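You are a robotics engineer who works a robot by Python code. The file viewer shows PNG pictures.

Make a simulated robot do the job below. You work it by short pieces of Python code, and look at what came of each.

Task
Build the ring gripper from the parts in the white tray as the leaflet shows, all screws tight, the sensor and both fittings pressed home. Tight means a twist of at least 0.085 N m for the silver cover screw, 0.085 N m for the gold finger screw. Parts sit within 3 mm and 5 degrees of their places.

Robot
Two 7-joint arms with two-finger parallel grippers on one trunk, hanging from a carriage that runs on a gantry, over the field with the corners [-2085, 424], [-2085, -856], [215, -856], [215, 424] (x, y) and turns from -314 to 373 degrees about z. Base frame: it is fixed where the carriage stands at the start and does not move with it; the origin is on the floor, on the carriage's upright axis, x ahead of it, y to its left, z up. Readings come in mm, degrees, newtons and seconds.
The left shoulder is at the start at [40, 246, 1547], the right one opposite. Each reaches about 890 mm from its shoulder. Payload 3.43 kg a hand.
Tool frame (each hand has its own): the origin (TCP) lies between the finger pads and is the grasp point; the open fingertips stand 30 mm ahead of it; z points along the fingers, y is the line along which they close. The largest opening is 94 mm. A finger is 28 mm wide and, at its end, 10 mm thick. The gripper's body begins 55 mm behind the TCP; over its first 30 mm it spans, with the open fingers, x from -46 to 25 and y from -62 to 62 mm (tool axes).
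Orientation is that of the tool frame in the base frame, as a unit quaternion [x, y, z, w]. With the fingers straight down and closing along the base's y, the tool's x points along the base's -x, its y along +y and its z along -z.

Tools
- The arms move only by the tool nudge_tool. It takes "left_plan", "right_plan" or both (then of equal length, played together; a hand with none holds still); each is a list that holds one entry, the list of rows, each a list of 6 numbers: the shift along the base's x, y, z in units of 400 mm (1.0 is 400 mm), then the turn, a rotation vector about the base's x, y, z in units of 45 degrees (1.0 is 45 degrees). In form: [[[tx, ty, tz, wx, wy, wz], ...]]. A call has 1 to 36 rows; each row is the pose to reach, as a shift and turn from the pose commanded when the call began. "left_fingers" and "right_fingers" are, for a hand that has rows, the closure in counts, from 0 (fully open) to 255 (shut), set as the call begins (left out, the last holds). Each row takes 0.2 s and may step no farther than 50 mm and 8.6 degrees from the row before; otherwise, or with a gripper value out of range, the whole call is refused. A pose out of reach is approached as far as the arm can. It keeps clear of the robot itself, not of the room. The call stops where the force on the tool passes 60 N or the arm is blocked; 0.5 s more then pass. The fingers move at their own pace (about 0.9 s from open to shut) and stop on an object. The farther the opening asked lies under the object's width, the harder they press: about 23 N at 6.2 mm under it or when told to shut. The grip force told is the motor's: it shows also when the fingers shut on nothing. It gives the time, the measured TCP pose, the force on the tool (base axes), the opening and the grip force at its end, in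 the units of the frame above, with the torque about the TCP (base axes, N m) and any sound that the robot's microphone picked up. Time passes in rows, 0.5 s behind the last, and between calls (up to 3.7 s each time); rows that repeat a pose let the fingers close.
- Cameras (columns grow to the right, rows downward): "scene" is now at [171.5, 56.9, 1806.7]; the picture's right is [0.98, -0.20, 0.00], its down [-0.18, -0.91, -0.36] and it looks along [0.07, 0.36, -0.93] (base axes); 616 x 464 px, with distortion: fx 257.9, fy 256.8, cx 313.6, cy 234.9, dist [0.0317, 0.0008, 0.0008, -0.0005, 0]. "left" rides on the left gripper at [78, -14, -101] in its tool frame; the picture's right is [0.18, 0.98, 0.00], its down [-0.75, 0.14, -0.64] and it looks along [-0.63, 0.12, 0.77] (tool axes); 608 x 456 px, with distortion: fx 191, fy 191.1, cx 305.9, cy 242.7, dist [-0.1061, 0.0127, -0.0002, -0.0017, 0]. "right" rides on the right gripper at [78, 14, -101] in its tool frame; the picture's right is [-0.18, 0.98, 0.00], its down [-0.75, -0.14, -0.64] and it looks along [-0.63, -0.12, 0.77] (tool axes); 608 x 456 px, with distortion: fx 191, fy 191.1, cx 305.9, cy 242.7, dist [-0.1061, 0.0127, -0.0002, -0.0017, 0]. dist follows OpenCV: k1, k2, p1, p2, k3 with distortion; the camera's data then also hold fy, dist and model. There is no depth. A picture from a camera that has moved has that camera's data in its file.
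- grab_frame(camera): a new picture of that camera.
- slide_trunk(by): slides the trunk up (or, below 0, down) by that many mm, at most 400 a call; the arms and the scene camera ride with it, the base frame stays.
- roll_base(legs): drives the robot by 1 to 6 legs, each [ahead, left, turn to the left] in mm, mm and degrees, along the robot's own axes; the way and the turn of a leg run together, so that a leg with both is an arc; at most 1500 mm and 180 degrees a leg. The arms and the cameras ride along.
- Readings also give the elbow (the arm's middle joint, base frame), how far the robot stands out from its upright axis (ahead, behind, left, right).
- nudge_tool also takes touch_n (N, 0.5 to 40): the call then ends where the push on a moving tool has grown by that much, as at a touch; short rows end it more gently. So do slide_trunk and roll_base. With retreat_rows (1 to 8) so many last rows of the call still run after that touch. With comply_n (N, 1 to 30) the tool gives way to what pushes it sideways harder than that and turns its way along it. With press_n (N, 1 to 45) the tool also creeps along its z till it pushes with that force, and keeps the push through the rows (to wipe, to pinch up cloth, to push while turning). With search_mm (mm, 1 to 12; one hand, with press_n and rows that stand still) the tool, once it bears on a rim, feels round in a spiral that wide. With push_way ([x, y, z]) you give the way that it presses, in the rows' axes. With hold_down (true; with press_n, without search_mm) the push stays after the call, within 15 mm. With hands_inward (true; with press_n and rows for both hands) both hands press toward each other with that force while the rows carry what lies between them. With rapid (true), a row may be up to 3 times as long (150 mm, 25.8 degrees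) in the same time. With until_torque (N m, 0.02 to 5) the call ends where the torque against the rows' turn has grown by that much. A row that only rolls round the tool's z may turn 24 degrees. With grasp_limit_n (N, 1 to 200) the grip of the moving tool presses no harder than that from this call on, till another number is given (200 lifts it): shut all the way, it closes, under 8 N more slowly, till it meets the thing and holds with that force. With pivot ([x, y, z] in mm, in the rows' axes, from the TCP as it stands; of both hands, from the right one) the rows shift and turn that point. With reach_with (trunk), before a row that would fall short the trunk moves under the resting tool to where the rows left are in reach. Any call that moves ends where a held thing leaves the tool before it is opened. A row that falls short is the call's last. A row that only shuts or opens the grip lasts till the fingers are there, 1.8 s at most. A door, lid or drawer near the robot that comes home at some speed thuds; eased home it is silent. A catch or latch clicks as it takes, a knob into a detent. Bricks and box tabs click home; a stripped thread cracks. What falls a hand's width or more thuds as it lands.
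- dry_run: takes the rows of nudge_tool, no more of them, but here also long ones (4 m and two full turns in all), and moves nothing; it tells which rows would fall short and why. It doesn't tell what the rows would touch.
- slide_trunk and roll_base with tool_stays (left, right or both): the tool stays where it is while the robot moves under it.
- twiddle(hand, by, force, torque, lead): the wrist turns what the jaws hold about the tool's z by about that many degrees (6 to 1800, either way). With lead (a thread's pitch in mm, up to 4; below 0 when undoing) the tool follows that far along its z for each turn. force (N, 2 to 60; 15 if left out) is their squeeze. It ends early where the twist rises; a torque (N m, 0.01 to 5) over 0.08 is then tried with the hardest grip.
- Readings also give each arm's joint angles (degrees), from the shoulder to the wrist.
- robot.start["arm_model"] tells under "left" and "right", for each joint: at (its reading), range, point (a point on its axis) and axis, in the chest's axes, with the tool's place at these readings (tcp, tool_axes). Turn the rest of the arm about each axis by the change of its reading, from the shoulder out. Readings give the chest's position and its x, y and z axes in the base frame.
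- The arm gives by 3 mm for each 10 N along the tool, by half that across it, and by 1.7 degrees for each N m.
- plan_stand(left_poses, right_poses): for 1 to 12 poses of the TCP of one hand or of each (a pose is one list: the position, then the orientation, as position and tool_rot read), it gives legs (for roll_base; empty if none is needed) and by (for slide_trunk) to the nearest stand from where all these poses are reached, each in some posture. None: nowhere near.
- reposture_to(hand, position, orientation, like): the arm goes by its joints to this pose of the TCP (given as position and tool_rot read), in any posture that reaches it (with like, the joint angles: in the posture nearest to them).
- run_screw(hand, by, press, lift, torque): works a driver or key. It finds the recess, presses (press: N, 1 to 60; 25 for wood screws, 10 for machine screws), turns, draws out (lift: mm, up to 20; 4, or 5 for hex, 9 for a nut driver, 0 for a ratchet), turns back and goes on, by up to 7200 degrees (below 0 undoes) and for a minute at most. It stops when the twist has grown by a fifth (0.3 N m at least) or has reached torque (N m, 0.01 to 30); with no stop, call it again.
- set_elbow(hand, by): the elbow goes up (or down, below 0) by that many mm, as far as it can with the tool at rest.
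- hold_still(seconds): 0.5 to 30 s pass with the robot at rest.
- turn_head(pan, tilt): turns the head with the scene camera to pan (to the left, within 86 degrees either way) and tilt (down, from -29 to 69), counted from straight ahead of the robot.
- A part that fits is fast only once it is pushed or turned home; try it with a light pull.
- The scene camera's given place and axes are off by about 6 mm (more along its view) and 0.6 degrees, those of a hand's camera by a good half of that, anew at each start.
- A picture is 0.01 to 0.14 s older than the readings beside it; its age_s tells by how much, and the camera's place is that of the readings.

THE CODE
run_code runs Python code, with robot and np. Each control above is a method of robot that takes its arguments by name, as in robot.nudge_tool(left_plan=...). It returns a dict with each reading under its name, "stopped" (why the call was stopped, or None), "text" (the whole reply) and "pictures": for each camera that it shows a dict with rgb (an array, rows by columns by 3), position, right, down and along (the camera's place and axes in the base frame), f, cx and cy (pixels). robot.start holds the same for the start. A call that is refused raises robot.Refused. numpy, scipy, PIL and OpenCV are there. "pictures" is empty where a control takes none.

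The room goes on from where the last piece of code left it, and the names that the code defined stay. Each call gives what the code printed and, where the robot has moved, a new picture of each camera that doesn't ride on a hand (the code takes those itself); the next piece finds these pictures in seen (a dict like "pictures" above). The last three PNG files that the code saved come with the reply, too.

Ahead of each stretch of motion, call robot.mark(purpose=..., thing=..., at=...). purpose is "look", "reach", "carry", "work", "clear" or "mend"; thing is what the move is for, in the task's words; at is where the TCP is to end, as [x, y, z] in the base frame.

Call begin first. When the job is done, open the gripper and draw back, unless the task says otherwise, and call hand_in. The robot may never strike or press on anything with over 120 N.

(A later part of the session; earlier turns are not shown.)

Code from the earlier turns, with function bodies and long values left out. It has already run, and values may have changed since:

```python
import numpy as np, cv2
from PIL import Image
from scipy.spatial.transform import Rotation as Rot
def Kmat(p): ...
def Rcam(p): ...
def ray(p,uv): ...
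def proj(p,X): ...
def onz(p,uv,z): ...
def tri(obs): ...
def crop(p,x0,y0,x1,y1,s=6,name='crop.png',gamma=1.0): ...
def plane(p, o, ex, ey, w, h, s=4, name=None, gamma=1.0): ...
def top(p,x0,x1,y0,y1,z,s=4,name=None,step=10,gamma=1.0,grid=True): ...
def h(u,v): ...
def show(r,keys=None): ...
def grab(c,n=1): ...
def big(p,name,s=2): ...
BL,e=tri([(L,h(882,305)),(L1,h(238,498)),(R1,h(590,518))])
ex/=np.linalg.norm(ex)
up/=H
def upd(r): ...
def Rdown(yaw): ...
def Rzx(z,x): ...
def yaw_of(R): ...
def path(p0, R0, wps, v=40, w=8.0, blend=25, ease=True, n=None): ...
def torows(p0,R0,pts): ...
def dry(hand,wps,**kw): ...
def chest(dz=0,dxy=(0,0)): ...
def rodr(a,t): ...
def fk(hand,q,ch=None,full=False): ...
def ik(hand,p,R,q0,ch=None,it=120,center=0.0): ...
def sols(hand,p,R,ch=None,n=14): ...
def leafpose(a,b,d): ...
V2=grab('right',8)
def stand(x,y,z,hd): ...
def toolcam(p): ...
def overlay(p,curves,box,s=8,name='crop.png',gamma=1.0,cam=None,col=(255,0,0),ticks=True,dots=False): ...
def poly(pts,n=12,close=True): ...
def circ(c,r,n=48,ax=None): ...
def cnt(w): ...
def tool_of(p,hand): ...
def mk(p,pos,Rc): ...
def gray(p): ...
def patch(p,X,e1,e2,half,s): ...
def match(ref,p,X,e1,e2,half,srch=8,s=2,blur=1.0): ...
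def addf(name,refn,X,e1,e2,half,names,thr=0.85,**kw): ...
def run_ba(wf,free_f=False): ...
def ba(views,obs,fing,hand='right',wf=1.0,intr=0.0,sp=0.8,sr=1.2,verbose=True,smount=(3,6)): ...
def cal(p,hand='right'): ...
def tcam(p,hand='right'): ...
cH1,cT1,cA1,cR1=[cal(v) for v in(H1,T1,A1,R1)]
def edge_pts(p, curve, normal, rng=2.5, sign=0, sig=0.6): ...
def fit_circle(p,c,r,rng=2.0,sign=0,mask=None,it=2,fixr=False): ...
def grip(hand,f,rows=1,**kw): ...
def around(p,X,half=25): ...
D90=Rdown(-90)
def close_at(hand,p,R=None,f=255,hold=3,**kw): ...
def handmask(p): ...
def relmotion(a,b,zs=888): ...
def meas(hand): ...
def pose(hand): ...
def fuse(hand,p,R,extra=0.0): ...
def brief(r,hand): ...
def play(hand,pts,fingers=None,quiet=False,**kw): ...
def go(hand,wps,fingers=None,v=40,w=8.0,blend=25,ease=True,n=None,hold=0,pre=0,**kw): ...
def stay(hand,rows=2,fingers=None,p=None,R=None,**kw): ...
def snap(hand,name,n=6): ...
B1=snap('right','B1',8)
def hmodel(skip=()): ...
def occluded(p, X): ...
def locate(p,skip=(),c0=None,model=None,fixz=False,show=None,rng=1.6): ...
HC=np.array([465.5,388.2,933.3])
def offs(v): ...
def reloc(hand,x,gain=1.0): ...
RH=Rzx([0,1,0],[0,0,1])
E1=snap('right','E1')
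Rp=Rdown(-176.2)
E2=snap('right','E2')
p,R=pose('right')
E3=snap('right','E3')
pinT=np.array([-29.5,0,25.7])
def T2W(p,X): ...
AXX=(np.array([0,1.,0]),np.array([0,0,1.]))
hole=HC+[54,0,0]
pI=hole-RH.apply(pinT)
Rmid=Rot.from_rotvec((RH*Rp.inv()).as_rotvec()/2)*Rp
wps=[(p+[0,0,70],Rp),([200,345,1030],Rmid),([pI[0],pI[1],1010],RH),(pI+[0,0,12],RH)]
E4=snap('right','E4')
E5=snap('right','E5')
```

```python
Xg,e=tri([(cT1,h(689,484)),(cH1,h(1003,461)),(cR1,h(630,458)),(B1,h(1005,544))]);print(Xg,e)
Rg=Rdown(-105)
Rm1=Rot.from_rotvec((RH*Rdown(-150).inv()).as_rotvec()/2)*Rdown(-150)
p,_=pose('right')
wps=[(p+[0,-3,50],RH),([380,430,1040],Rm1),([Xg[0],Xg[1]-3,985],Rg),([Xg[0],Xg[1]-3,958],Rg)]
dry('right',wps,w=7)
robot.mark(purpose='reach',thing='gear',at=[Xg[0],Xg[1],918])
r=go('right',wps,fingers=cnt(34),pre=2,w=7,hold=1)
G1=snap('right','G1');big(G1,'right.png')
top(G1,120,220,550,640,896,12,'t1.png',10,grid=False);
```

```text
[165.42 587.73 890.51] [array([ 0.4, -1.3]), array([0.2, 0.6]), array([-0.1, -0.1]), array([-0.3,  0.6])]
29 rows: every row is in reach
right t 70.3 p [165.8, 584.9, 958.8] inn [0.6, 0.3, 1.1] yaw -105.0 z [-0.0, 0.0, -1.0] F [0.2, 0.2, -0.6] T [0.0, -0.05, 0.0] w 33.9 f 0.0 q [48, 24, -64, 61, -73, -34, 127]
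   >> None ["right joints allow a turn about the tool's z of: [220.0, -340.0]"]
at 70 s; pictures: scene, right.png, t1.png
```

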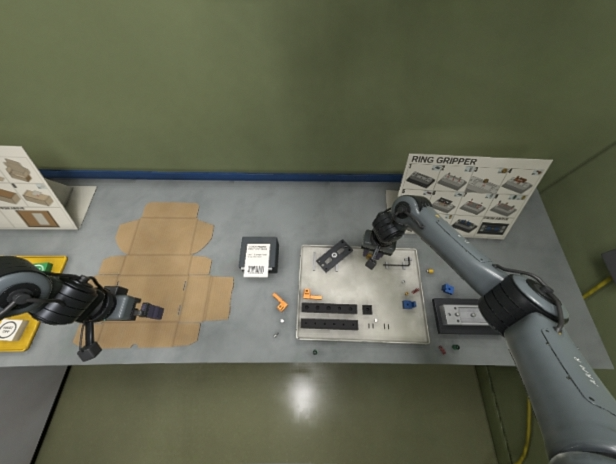

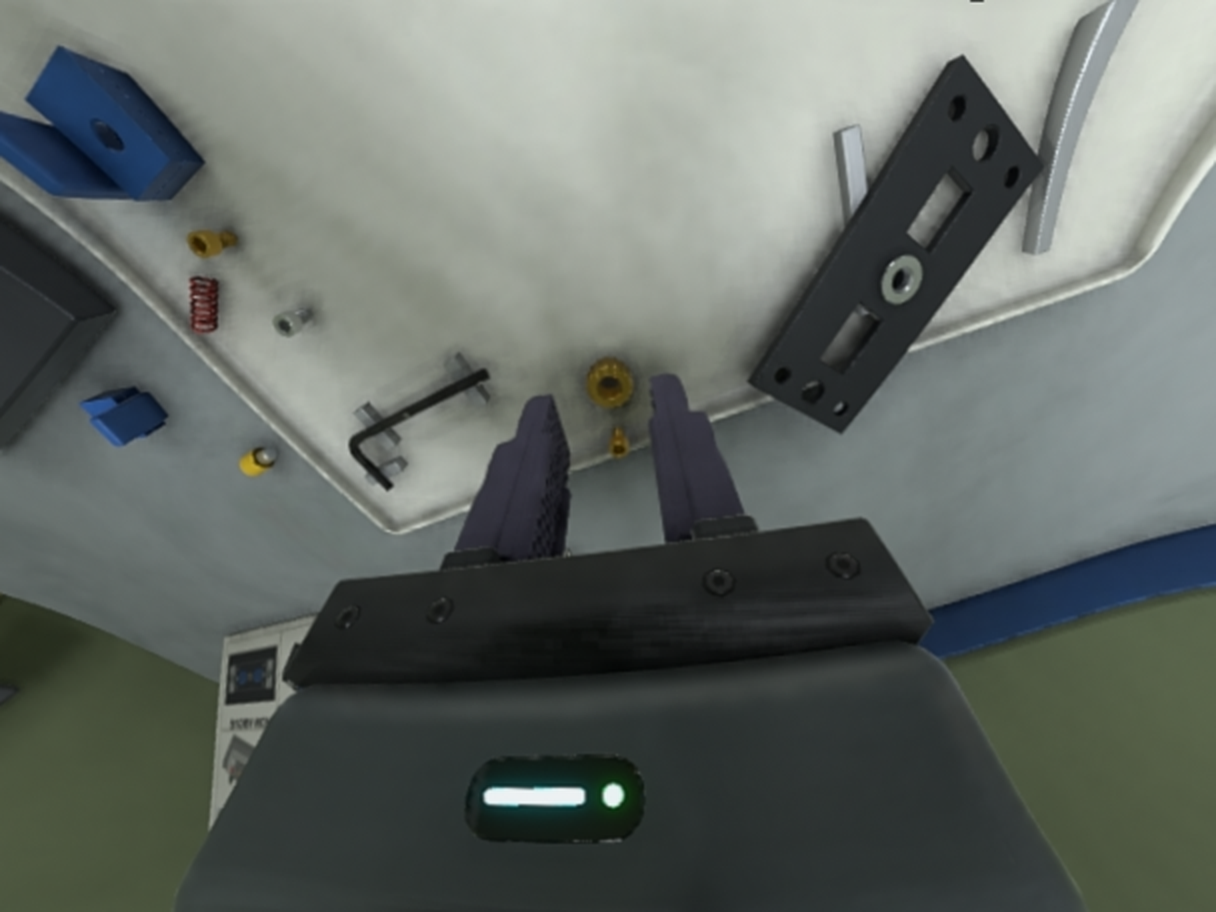

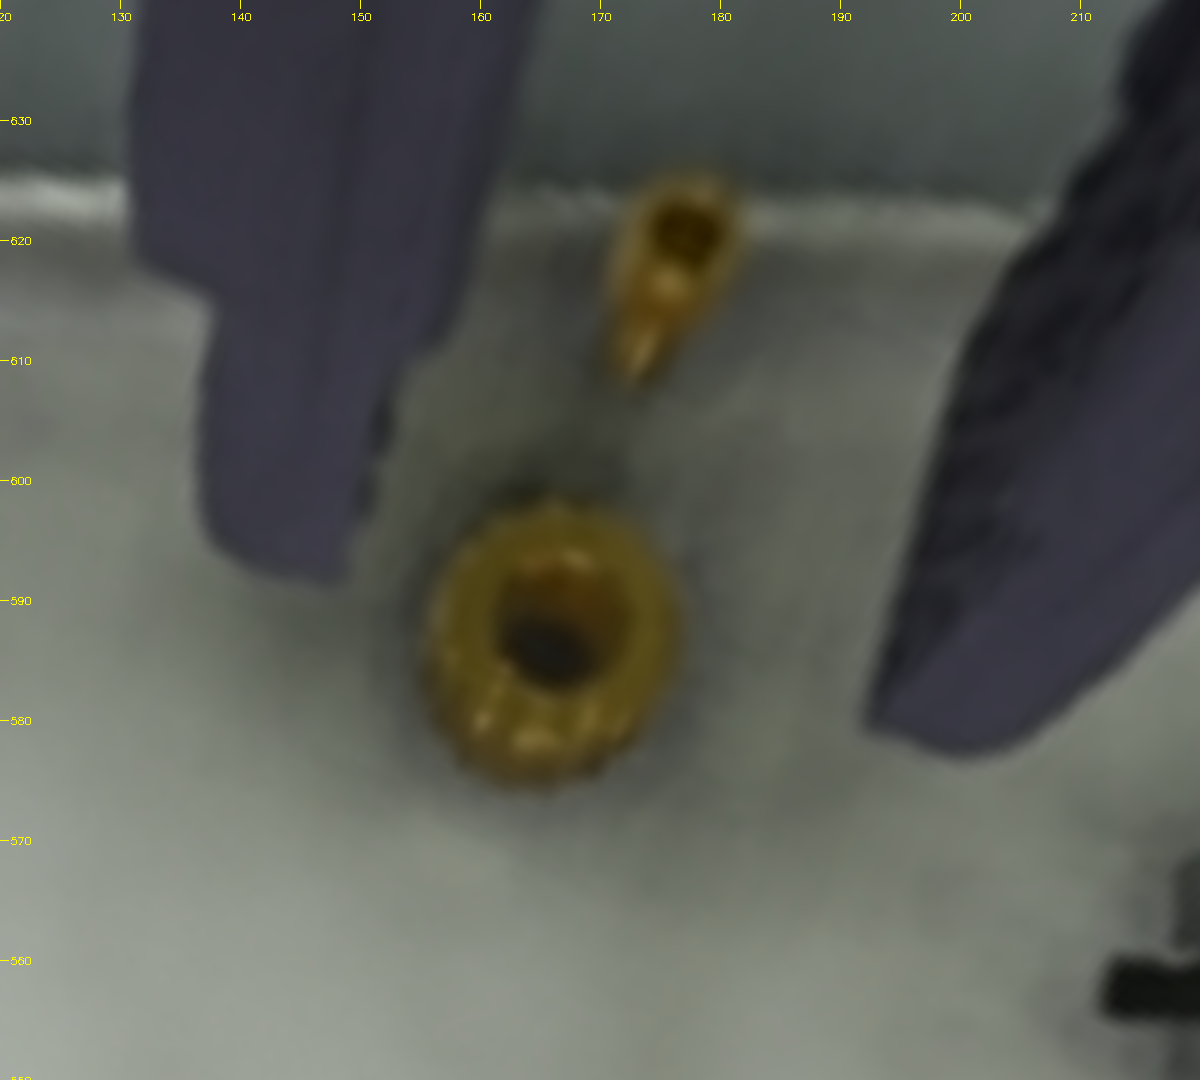

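```python
def chan(p,f):
    q=dict(p); q['g']=f(p['rgb'].astype(np.float32)); return q
gold=lambda a:(a[...,0]-a[...,2])*2
r=go('right',[([166.7,588.0,917.5],Rg)],v=20)
G2=snap('right','G2')
cg,rr,e=fit_circle(chan(G2,gold),[166.7,588.3,895],10.2,1.5,-1,mask=(75,100));print(cg,rr,e)
cg0,rr,e=fit_circle(chan(G2,gold),[166.7,588.3,884.3],10.2,2,-1,mask=(255,80),fixr=True);print(cg0,rr,e)
a=overlay(G2,[circ(cg,10.2),circ(cg,5.5),circ([cg[0],cg[1],884.3],10.2)],(270,175,340,245),10,None,0.7,dots=True)
r=stay('right',3,255)
G3=snap('right','G3');b=overlay(G3,[circ(cg,10.2),circ(cg,5.5)],(270,175,340,245),10,None,0.7,dots=True)
Image.fromarray(np.hstack([a,b])).save('c1.png')
gearT=G3['R'].inv().apply(cg-G3['t']);print(gearT)
```

```text
right t 71.6 p [165.9, 588.0, 917.2] inn [-2.0, 0.0, -0.7] yaw -105.0 z [-0.001, 0.0, -1.0] F [0.4, -0.4, 0.5] T [0.01, -0.01, -0.04] w 33.9 f 0.0 q [47, 21, -66, 51, -66, -33, 119]
   >> None ["right joints allow a turn about the tool's z of: [200.0, -340.0]"]
[166.32 588.15 895.  ] 10.611396511349847 0.07874908533788608
[166.62 589.04 884.3 ] 10.199991473011506 0.08226876303957123
right t 72.7 p [165.5, 588.0, 917.1] inn [-1.3, 0.0, -0.5] yaw -105.0 z [-0.001, 0.001, -1.0] F [0.6, 0.0, -0.2] T [0.01, -0.01, 0.0] w 18.6 f 23.4 q [47, 21, -66, 51, -66, -33, 119]
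   >> None ["right joints allow a turn about the tool's z of: [200.0, -340.0]"]
[-0.33 -0.77 22.05]
at 73 s; pictures: scene, c1.png
```

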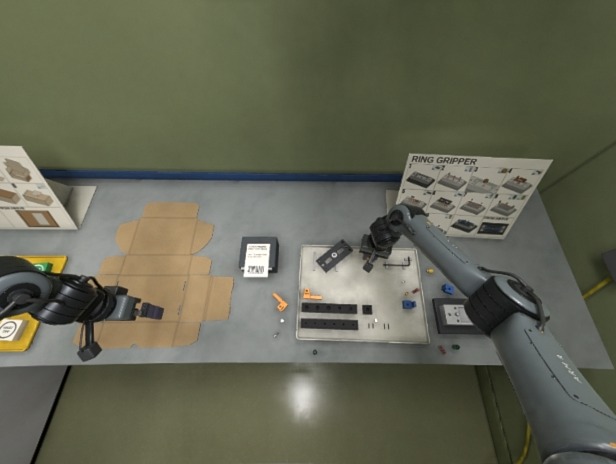

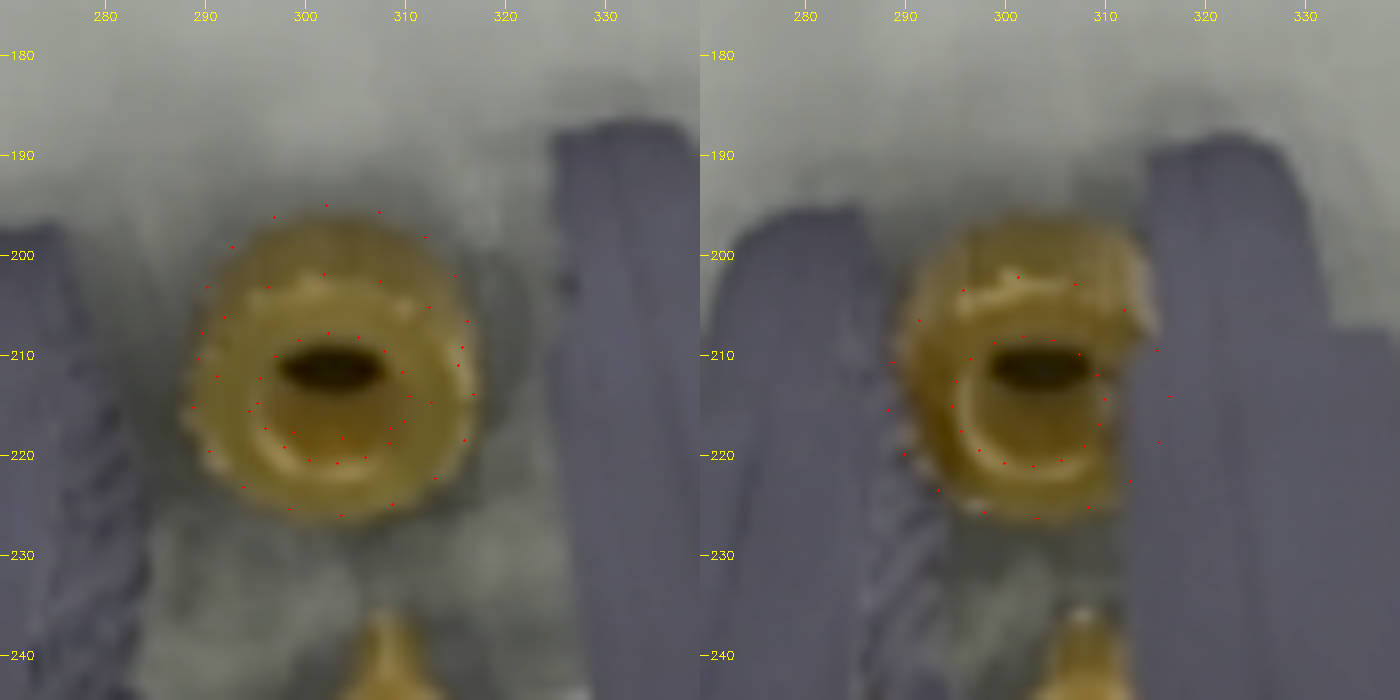

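```python
gearT=np.array([-0.8,0,32.8])
pg=HC+[0,0,-12]-D90.apply(gearT);print(pg)
robot.mark(purpose='carry',thing='gear',at=pg.tolist())
p,_=pose('right')
r=go('right',[(p+[0,0,65],Rg),([pg[0],pg[1],995],D90),([pg[0],pg[1],972],D90)],blend=30,hold=1)
G4=snap('right','G4');x=locate(G4,skip=(1,4),show='c1.png')
```

```text
[465.5 387.4 954.1]
right t 75.7 p [465.5, 387.5, 971.9] inn [0.1, 0.3, -0.3] yaw -90.0 z [0.002, -0.001, -1.0] F [-0.1, -0.7, -0.3] T [0.04, 0.01, 0.0] w 18.6 f 22.7 q [30, 76, -69, 94, -52, -14, 100]
   >> None ["right joints allow a turn about the tool's z of: [70.0, -270.0]"]
housing [465.41 388.17 933.34  -1.19] n 210 med 0.12
at 76 s; pictures: scene, c1.png
```

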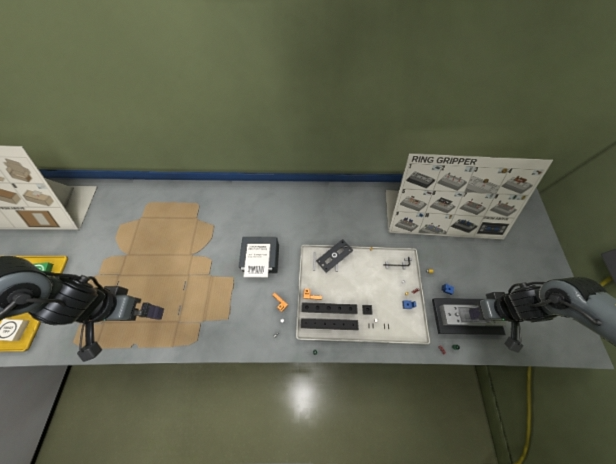

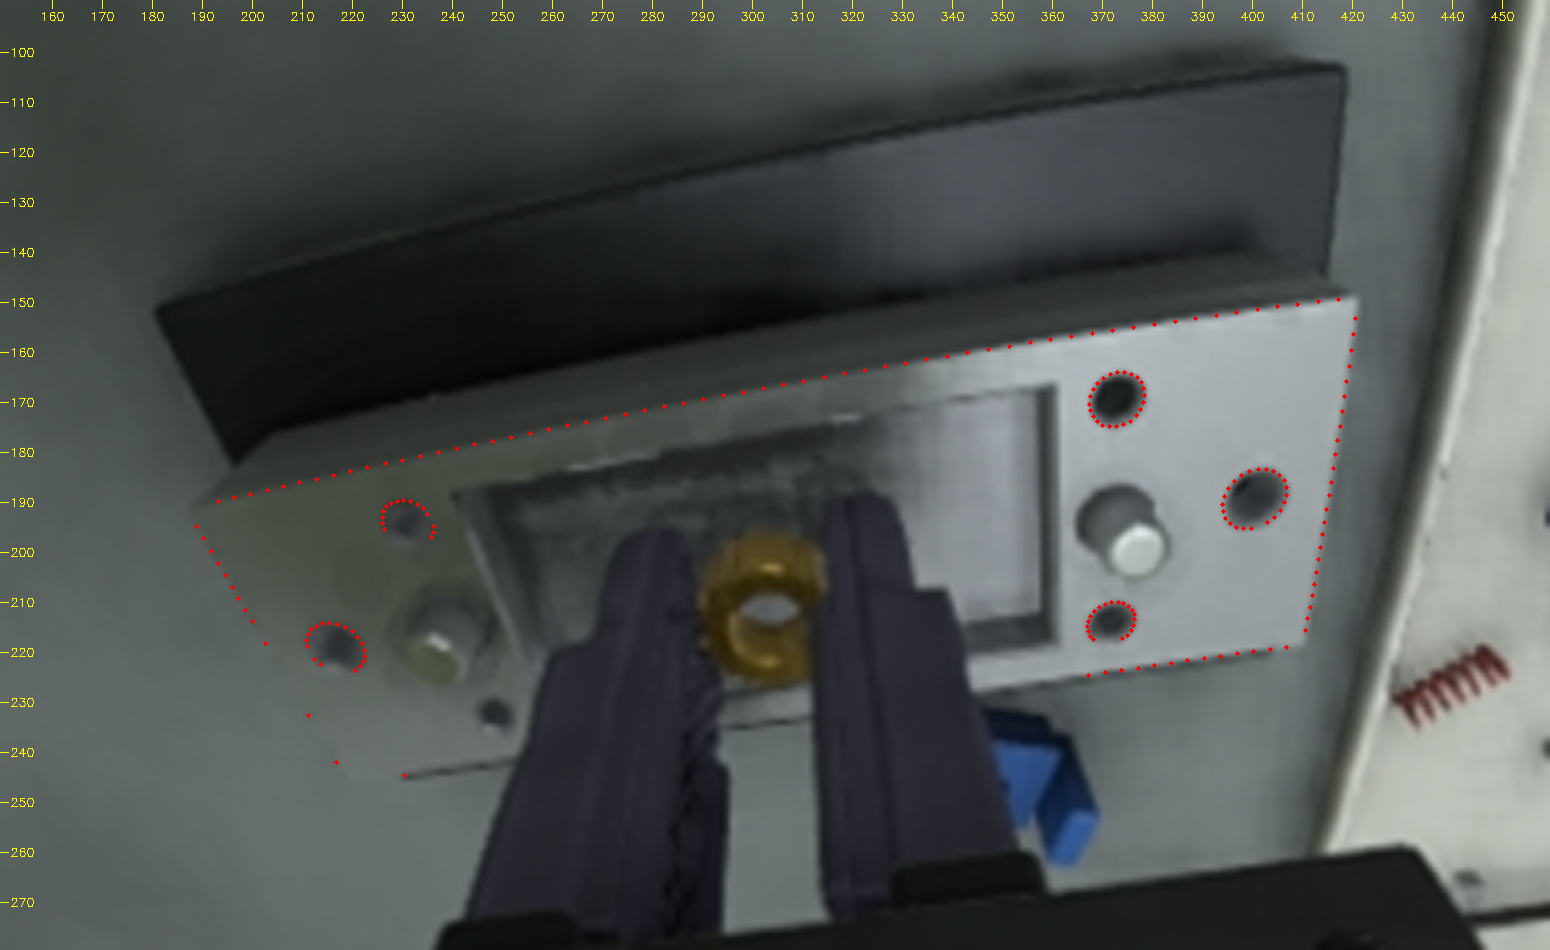

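```python
reloc('right',x)
robot.mark(purpose='work',thing='gear',at=pg.tolist())
r=go('right',[(pg+[0,0,-3],D90)],v=3,ease=False,touch_n=6)
G5=snap('right','G5');x=locate(G5,skip=(1,4));print('true',pose('right')[0]-(x[:3]-HC))
overlay(G5,[],(230,160,380,260),8,'c1.png',0.7);
```

```text
right t 77.7 p [465.6, 387.6, 954.6] inn [0.3, 0.9, -0.0] yaw -90.0 z [0.001, -0.001, -1.0] F [0.3, -0.8, 0.6] T [-0.01, 0.04, -0.04] w 18.6 f 23.0 q [29, 74, -70, 91, -51, -14, 98]
   >> stopped in row 7 (right hand): the force on the tool changed by as much as was asked; the commanded pose now lies on the row's line, as far along as the tool got ["right joints allow a turn about the tool's z of: [80.0, -270.0]", "stopped in row 7 (right hand): the force on the tool changed by as much as was asked; the commanded pose now lies on the row's line, as far along as the tool got"]
housing [464.99 388.06 933.6   -2.02] n 206 med 0.10
true [466.07 387.7  954.31]
at 78 s; pictures: scene, c1.png
```

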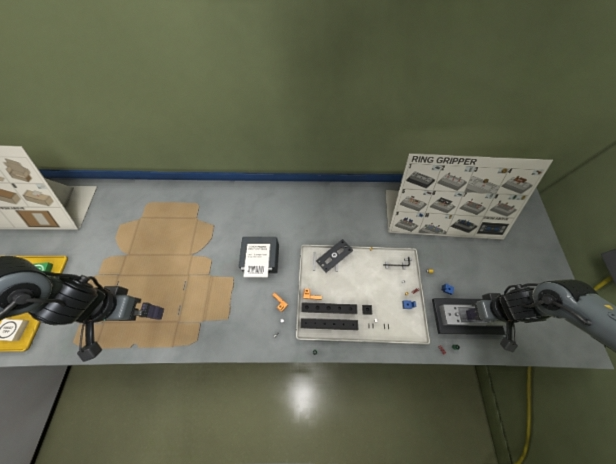

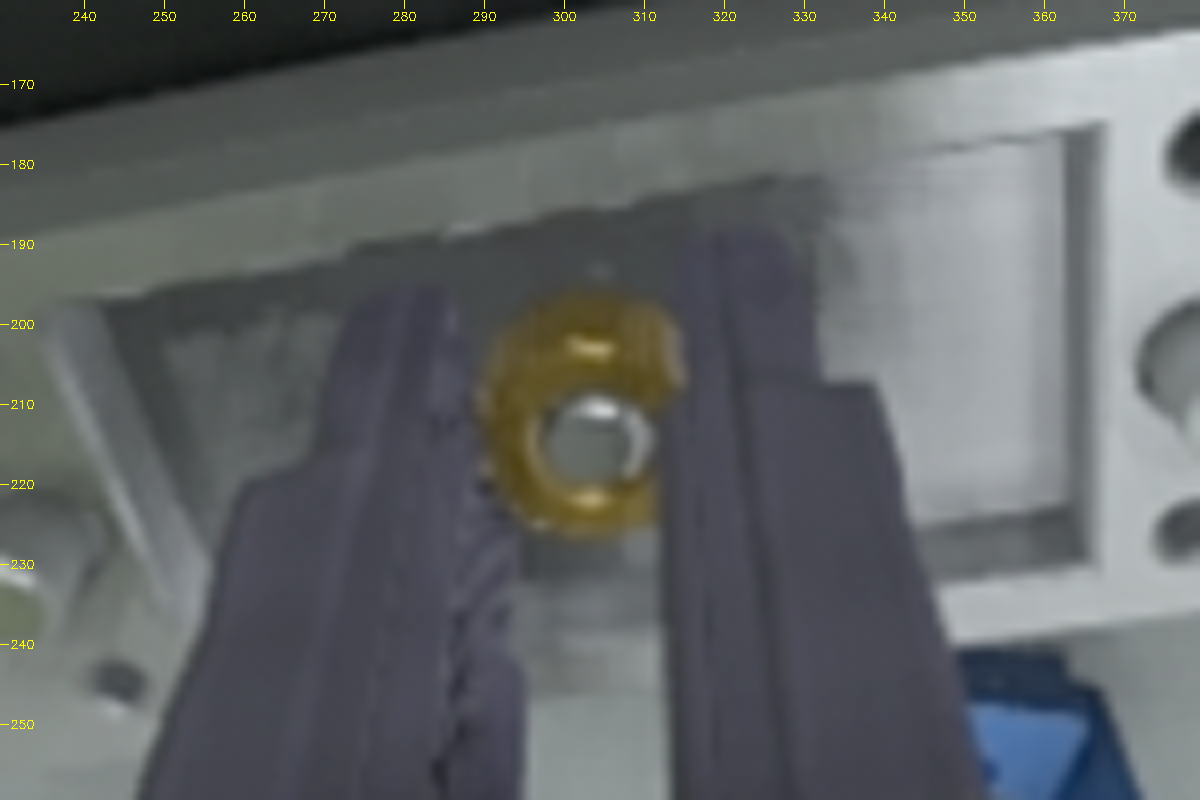

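```python
reloc('right',x,0.6)
a=top(E1,-185,-105,385,465,891,8,None,10,grid=False);b=top(E2,-185,-105,385,465,891,8,None,10,grid=False)
Image.fromarray(np.hstack([a,b])).save('t1.png')
ims=[top(v,-80,10,420,490,895,8,None,10,grid=False) for v in(E1,cT1,cA1,cR1)]
Image.fromarray(np.vstack([np.hstack(ims[:2]),np.hstack(ims[2:])])).save('t2.png')
plane(V2,BL+ex*328+up*250,ex,-up,65,45,22,'leaf.png',0.8);
```

```text
at 78 s; pictures: t1.png, t2.png, leaf.png
```

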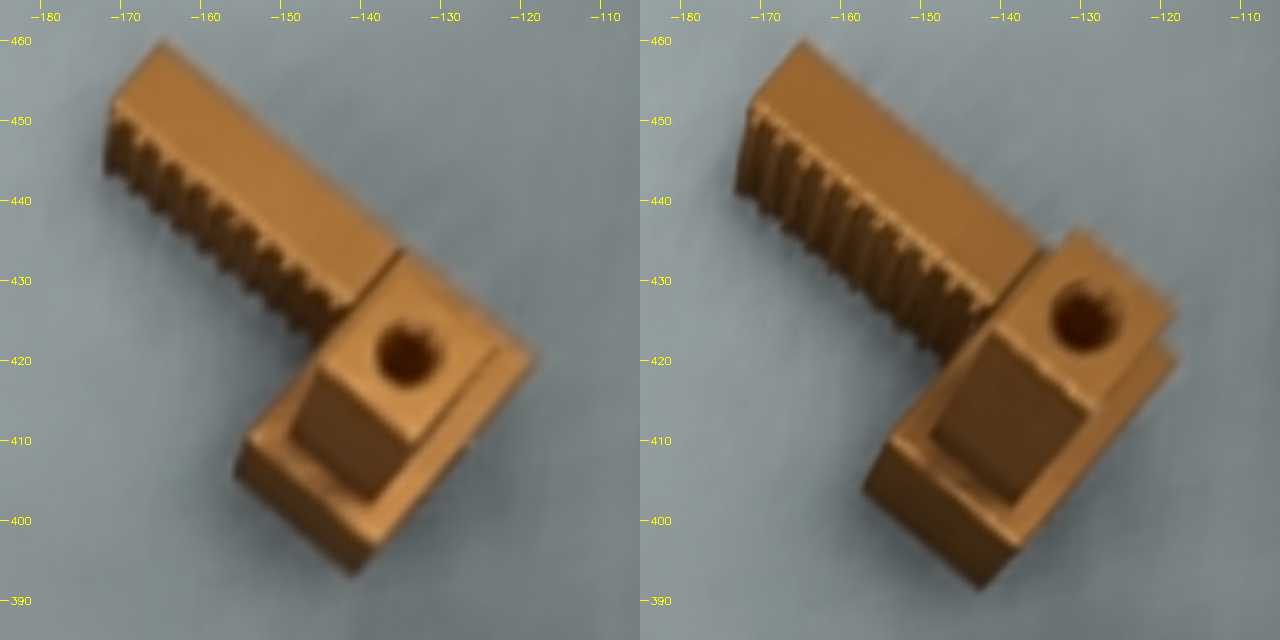

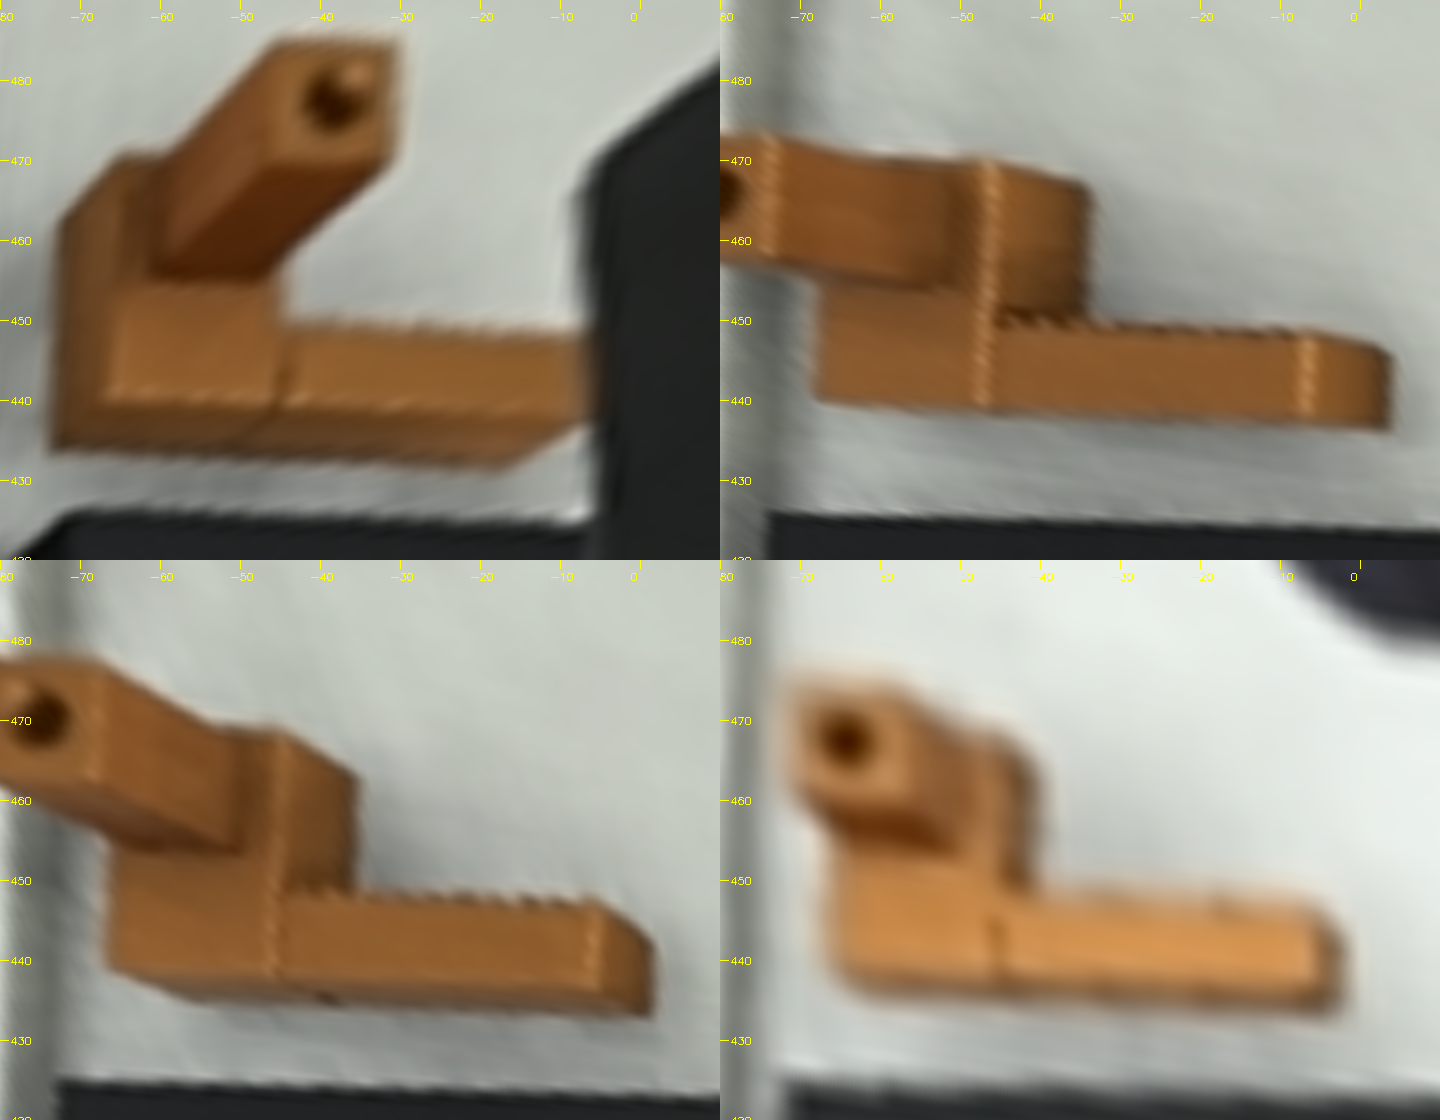

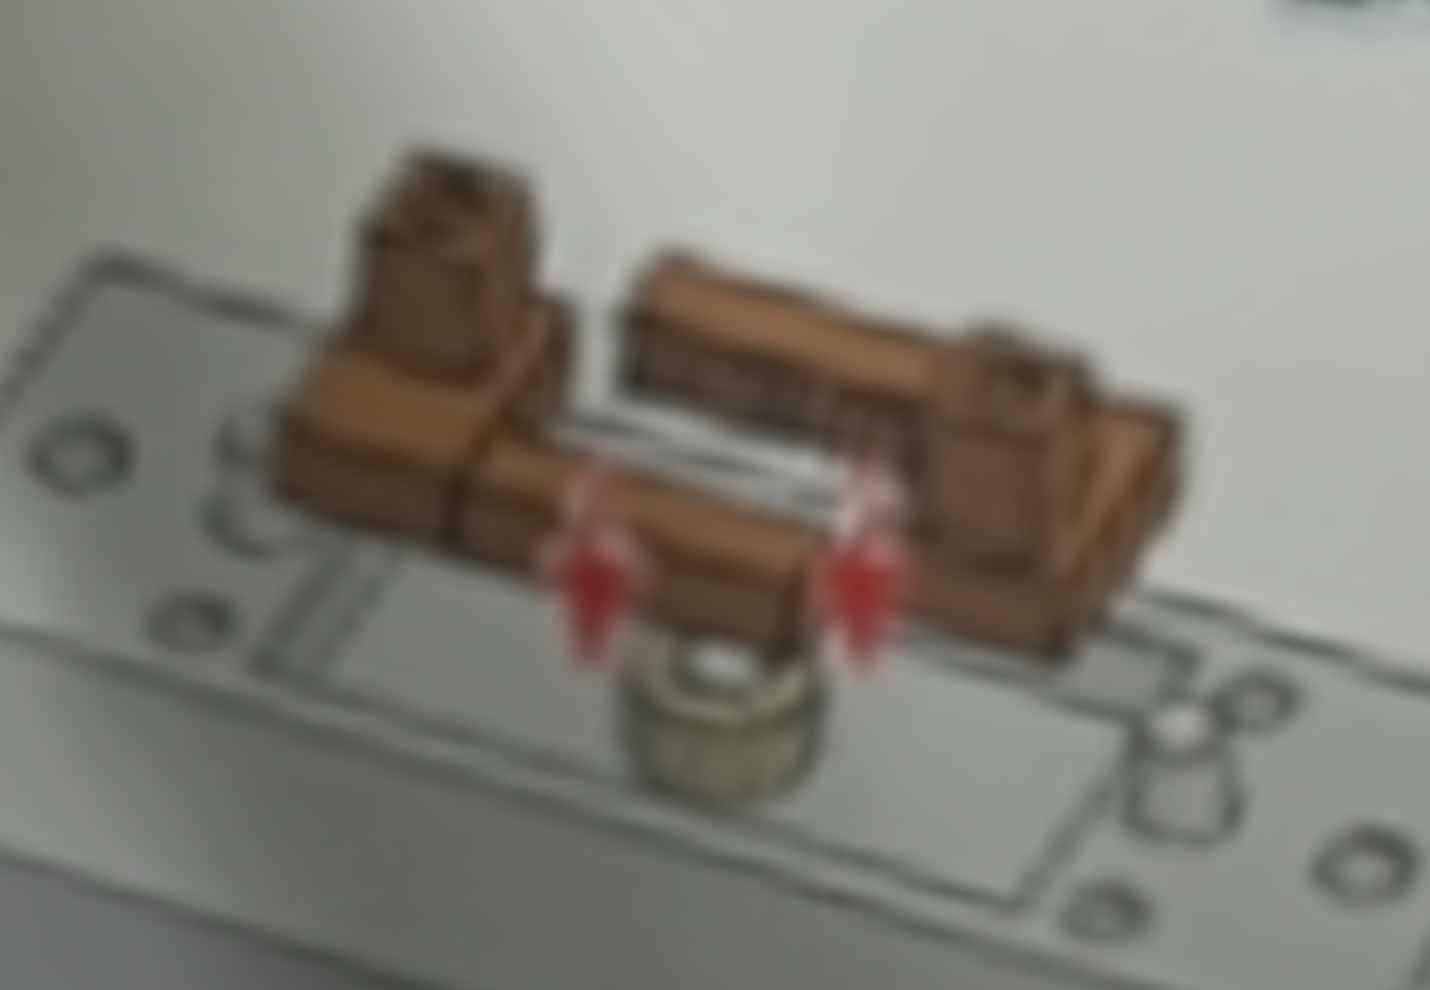

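```python
Rk=Rdown(-2);D0=Rdown(0)
p,_=pose('right')
wps=[(p+[0,0,45],D90),([-55.6,460.4,1000],Rk),([-55.6,460.4,965],Rk)]
dry('right',wps)
robot.mark(purpose='reach',thing='first rack',at=[-55.6,460.4,928])
r=go('right',wps,fingers=cnt(30),pre=2,hold=1,blend=30)
K1=snap('right','K1');big(K1,'right.png')
def rackcurves(c,ang,z0):
    R=Rot.from_euler('z',ang,degrees=True); o=np.array([c[0],c[1],z0])
    out=[(-10.5,-21),(50.5,-21),(50.5,-10.7),(10.5,-10.7),(10.5,10),(-10.5,10)]
    return [o+R.apply(poly([(u,v,11) for u,v in out])),o+R.apply(poly([(7*u,7*v,28) for u,v in[(1,1),(1,-1),(-1,-1),(-1,1)]])),circ(o+[0,0,28],4)]
overlay(K1,rackcurves((-55.6,460.4),-2,884),(260,120,360,230),10,'c1.png',dots=True);
```

```text
17 rows: every row is in reach
right t 82.4 p [-55.6, 460.7, 965.5] inn [-0.1, 0.5, 0.8] yaw -2.1 z [-0.001, -0.001, -1.0] F [-0.5, -0.1, 0.0] T [-0.02, 0.04, 0.01] w 29.6 f 0.2 q [63, 4, -104, 75, -68, -22, 72]
   >> None ["right joints allow a turn about the tool's z of: [120.0, -270.0]"]
at 82 s; pictures: scene, right.png, c1.png
```

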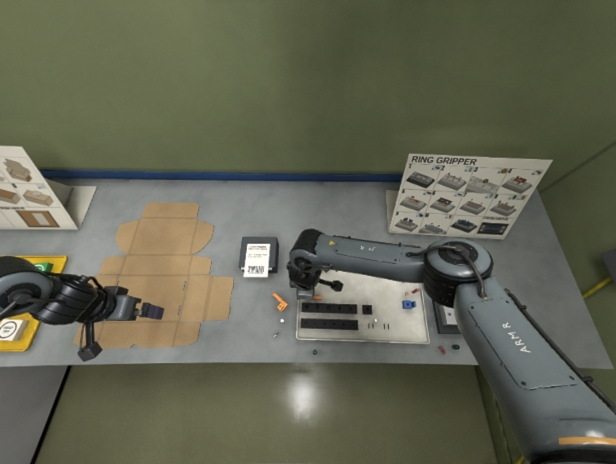

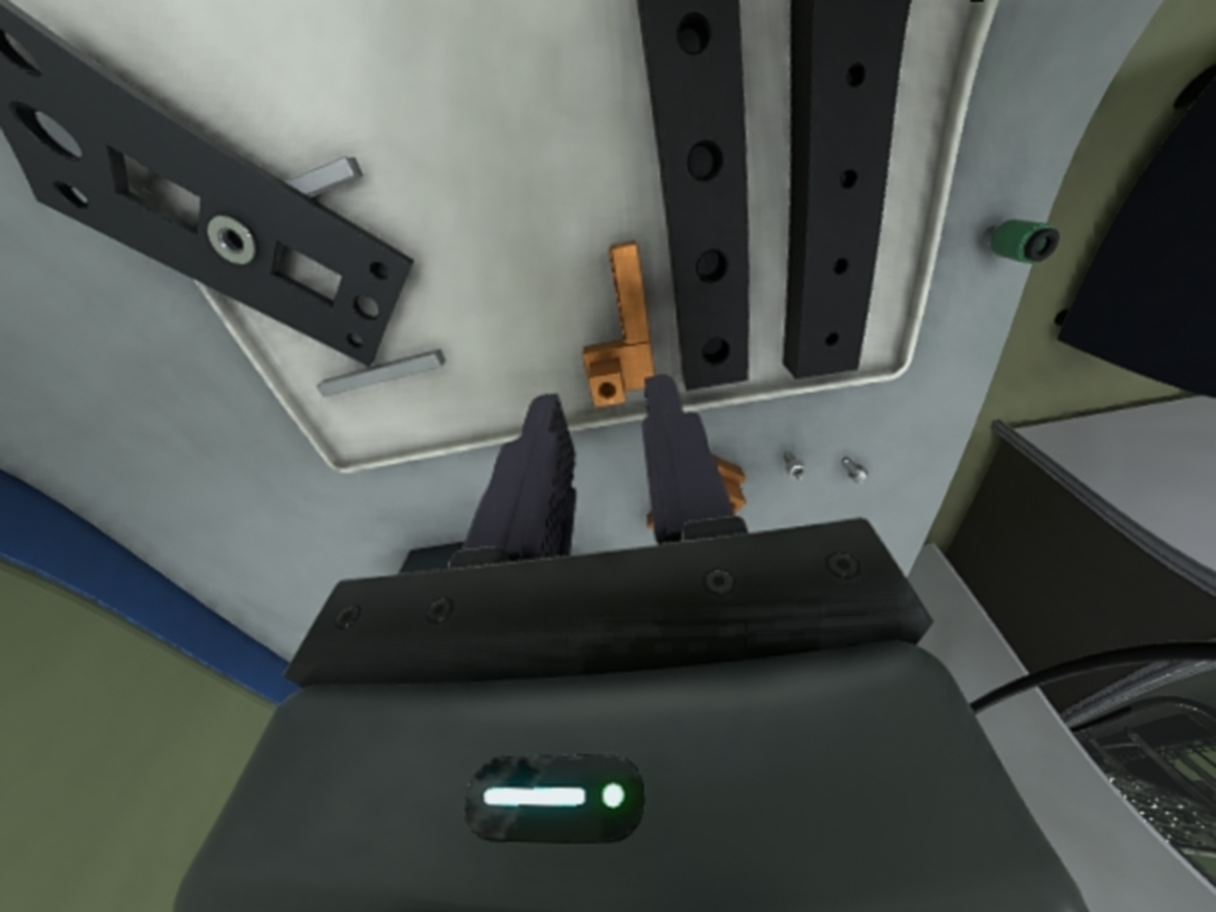

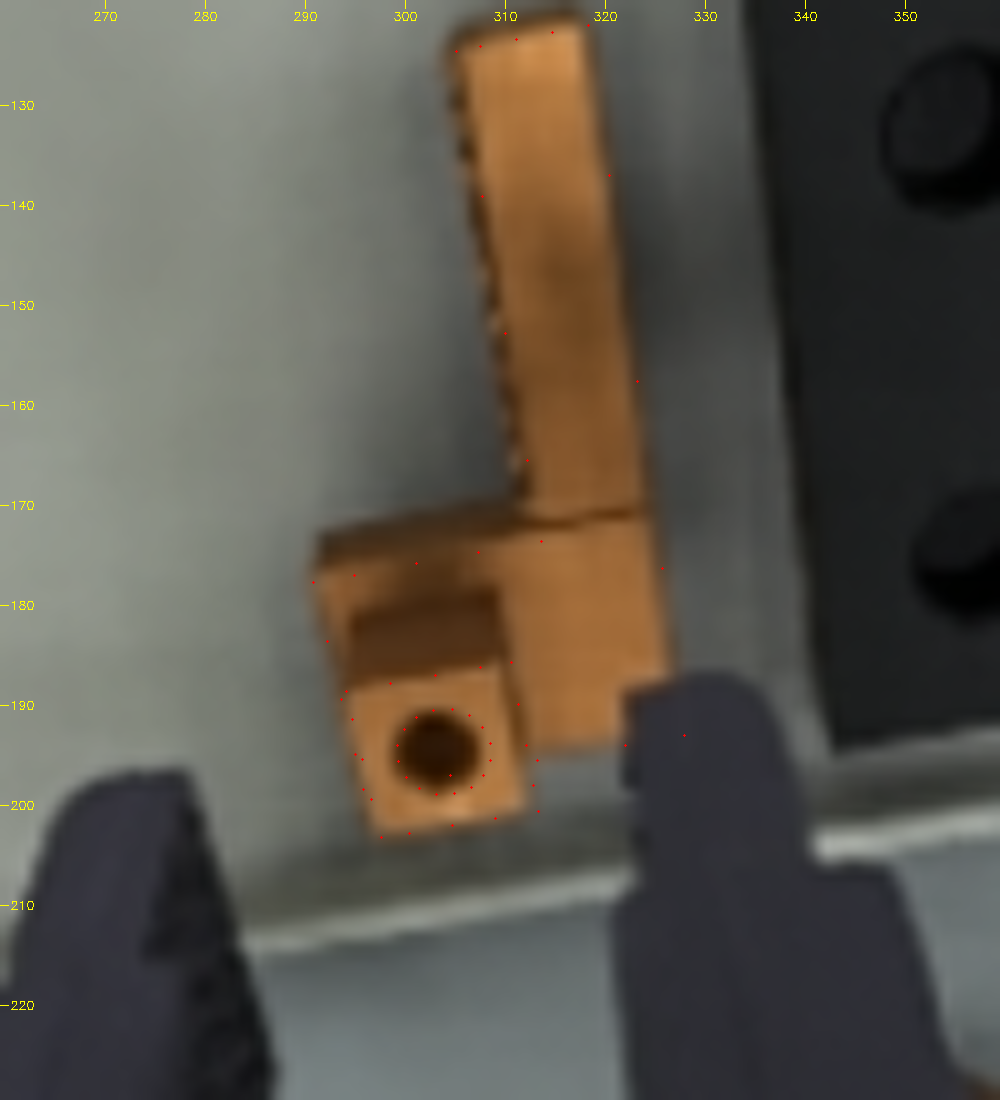

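```python
r=go('right',[([-55.6,461.1,928.5],Rk)],v=20)
r=stay('right',3,255)
K2=snap('right','K2')
t,R=pose('right')
def rackcurves(c,ang,z0):
    R=Rot.from_euler('z',ang,degrees=True); o=np.array([c[0],c[1],z0])
    out=[(-11,-20.7),(51,-20.7),(51,-10.7),(11,-10.7),(11,10),(-11,10)]
    return [o+R.apply(poly([(u,v,11) for u,v in out],24)),o+R.apply(poly([(7*u,7*v,28) for u,v in[(1,1),(1,-1),(-1,-1),(-1,1)]])),circ(o+[0,0,28],4)]
overlay(K2,rackcurves(t,yaw_of(R),884),(260,120,360,230),10,'c1.png',dots=True)
top(K2,-80,10,420,490,895,12,'t1.png',10,grid=False);
```

```text
right t 83.6 p [-55.7, 461.1, 928.3] inn [-0.4, -0.0, -0.5] yaw -1.9 z [-0.001, -0.0, -1.0] F [0.2, -0.1, 0.2] T [0.0, -0.02, 0.01] w 29.6 f 0.2 q [59, 2, -106, 68, -63, -22, 66]
   >> None ["right joints allow a turn about the tool's z of: [250.0, -270.0]"]
right t 84.7 p [-55.8, 461.2, 928.2] inn [-0.2, 0.2, -0.3] yaw -1.8 z [-0.001, -0.001, -1.0] F [-0.1, 0.9, -0.3] T [0.0, 0.01, -0.01] w 14.1 f 23.8 q [59, 2, -106, 68, -63, -22, 66]
   >> None ["right joints allow a turn about the tool's z of: [250.0, -270.0]"]
at 85 s; pictures: scene, c1.png, t1.png
```

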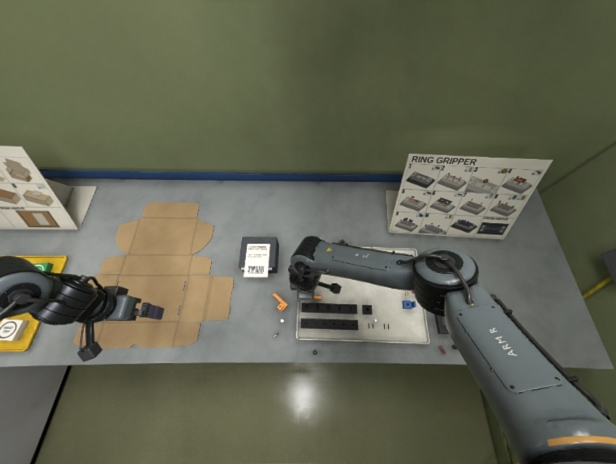

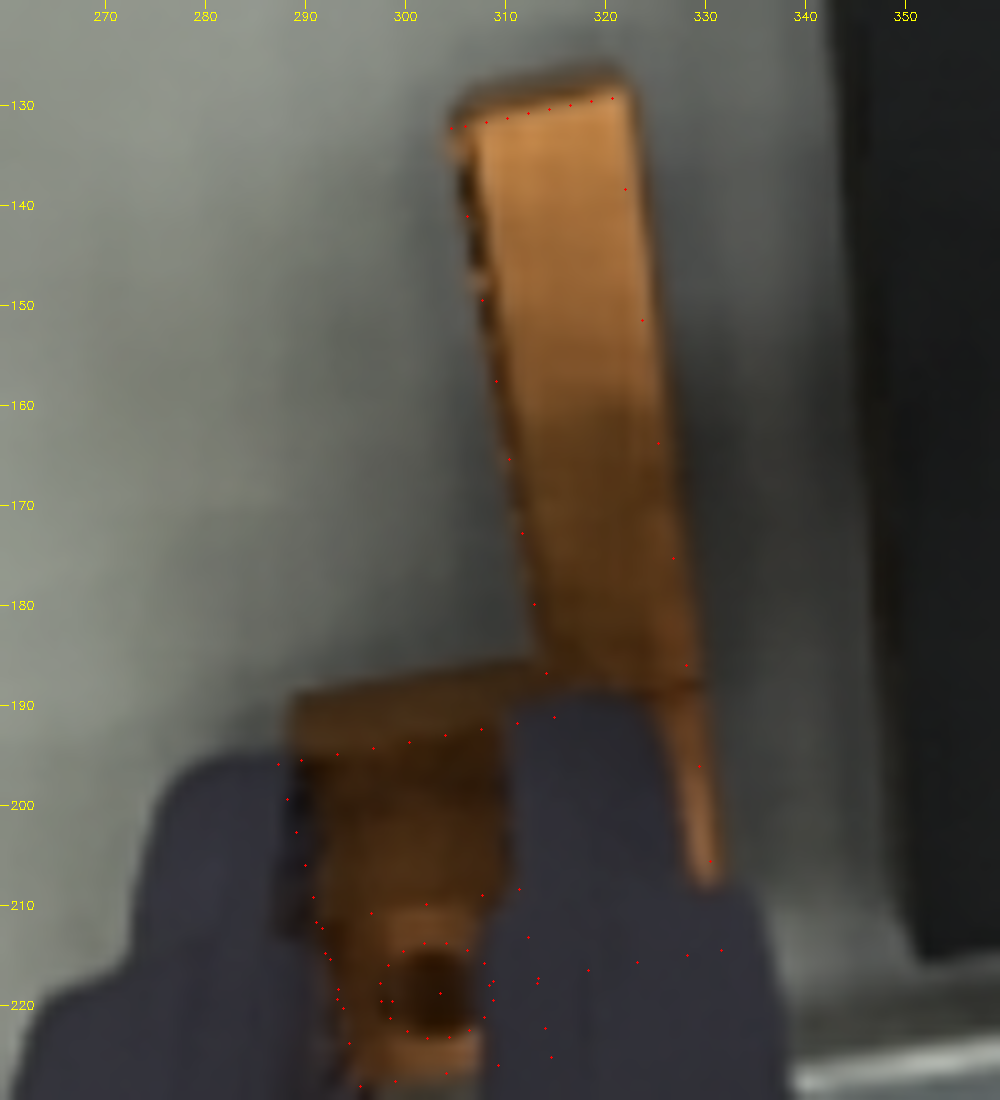

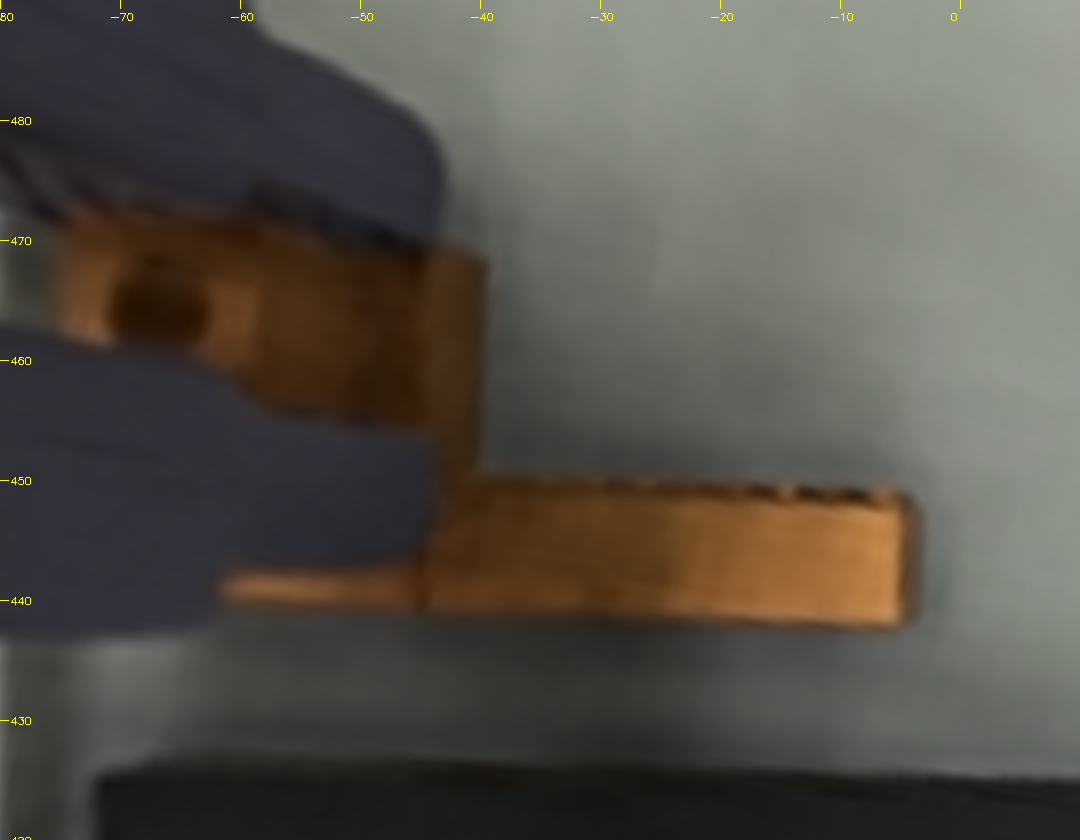

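```python
pk=HC+[-32.3,0,-12+44.2]
robot.mark(purpose='carry',thing='first rack',at=pk.tolist())
p,_=pose('right')
r=go('right',[(p+[0,0,75],Rk),([pk[0],pk[1],1008],D0),([pk[0],pk[1],983],D0)],blend=25,hold=1)
K3=snap('right','K3');x=locate(K3,skip=(1,4),show='c1.png');big(K3,'right.png')
top(K3,370,570,340,440,933.3,7,'t1.png',10,grid=False);
```

```text
right t 88.5 p [433.4, 388.2, 982.9] inn [0.4, -0.1, -0.1] yaw 0.0 z [0.001, -0.001, -1.0] F [-0.2, 0.5, -0.8] T [0.02, 0.01, -0.01] w 14.1 f 23.0 q [64, 76, -109, 100, -47, -13, 20]
   >> None ["right joints allow a turn about the tool's z of: [150.0, -200.0]"]
housing [465.44 388.29 933.43   0.5 ] n 162 med 0.07
at 89 s; pictures: scene, c1.png, right.png, t1.png
```

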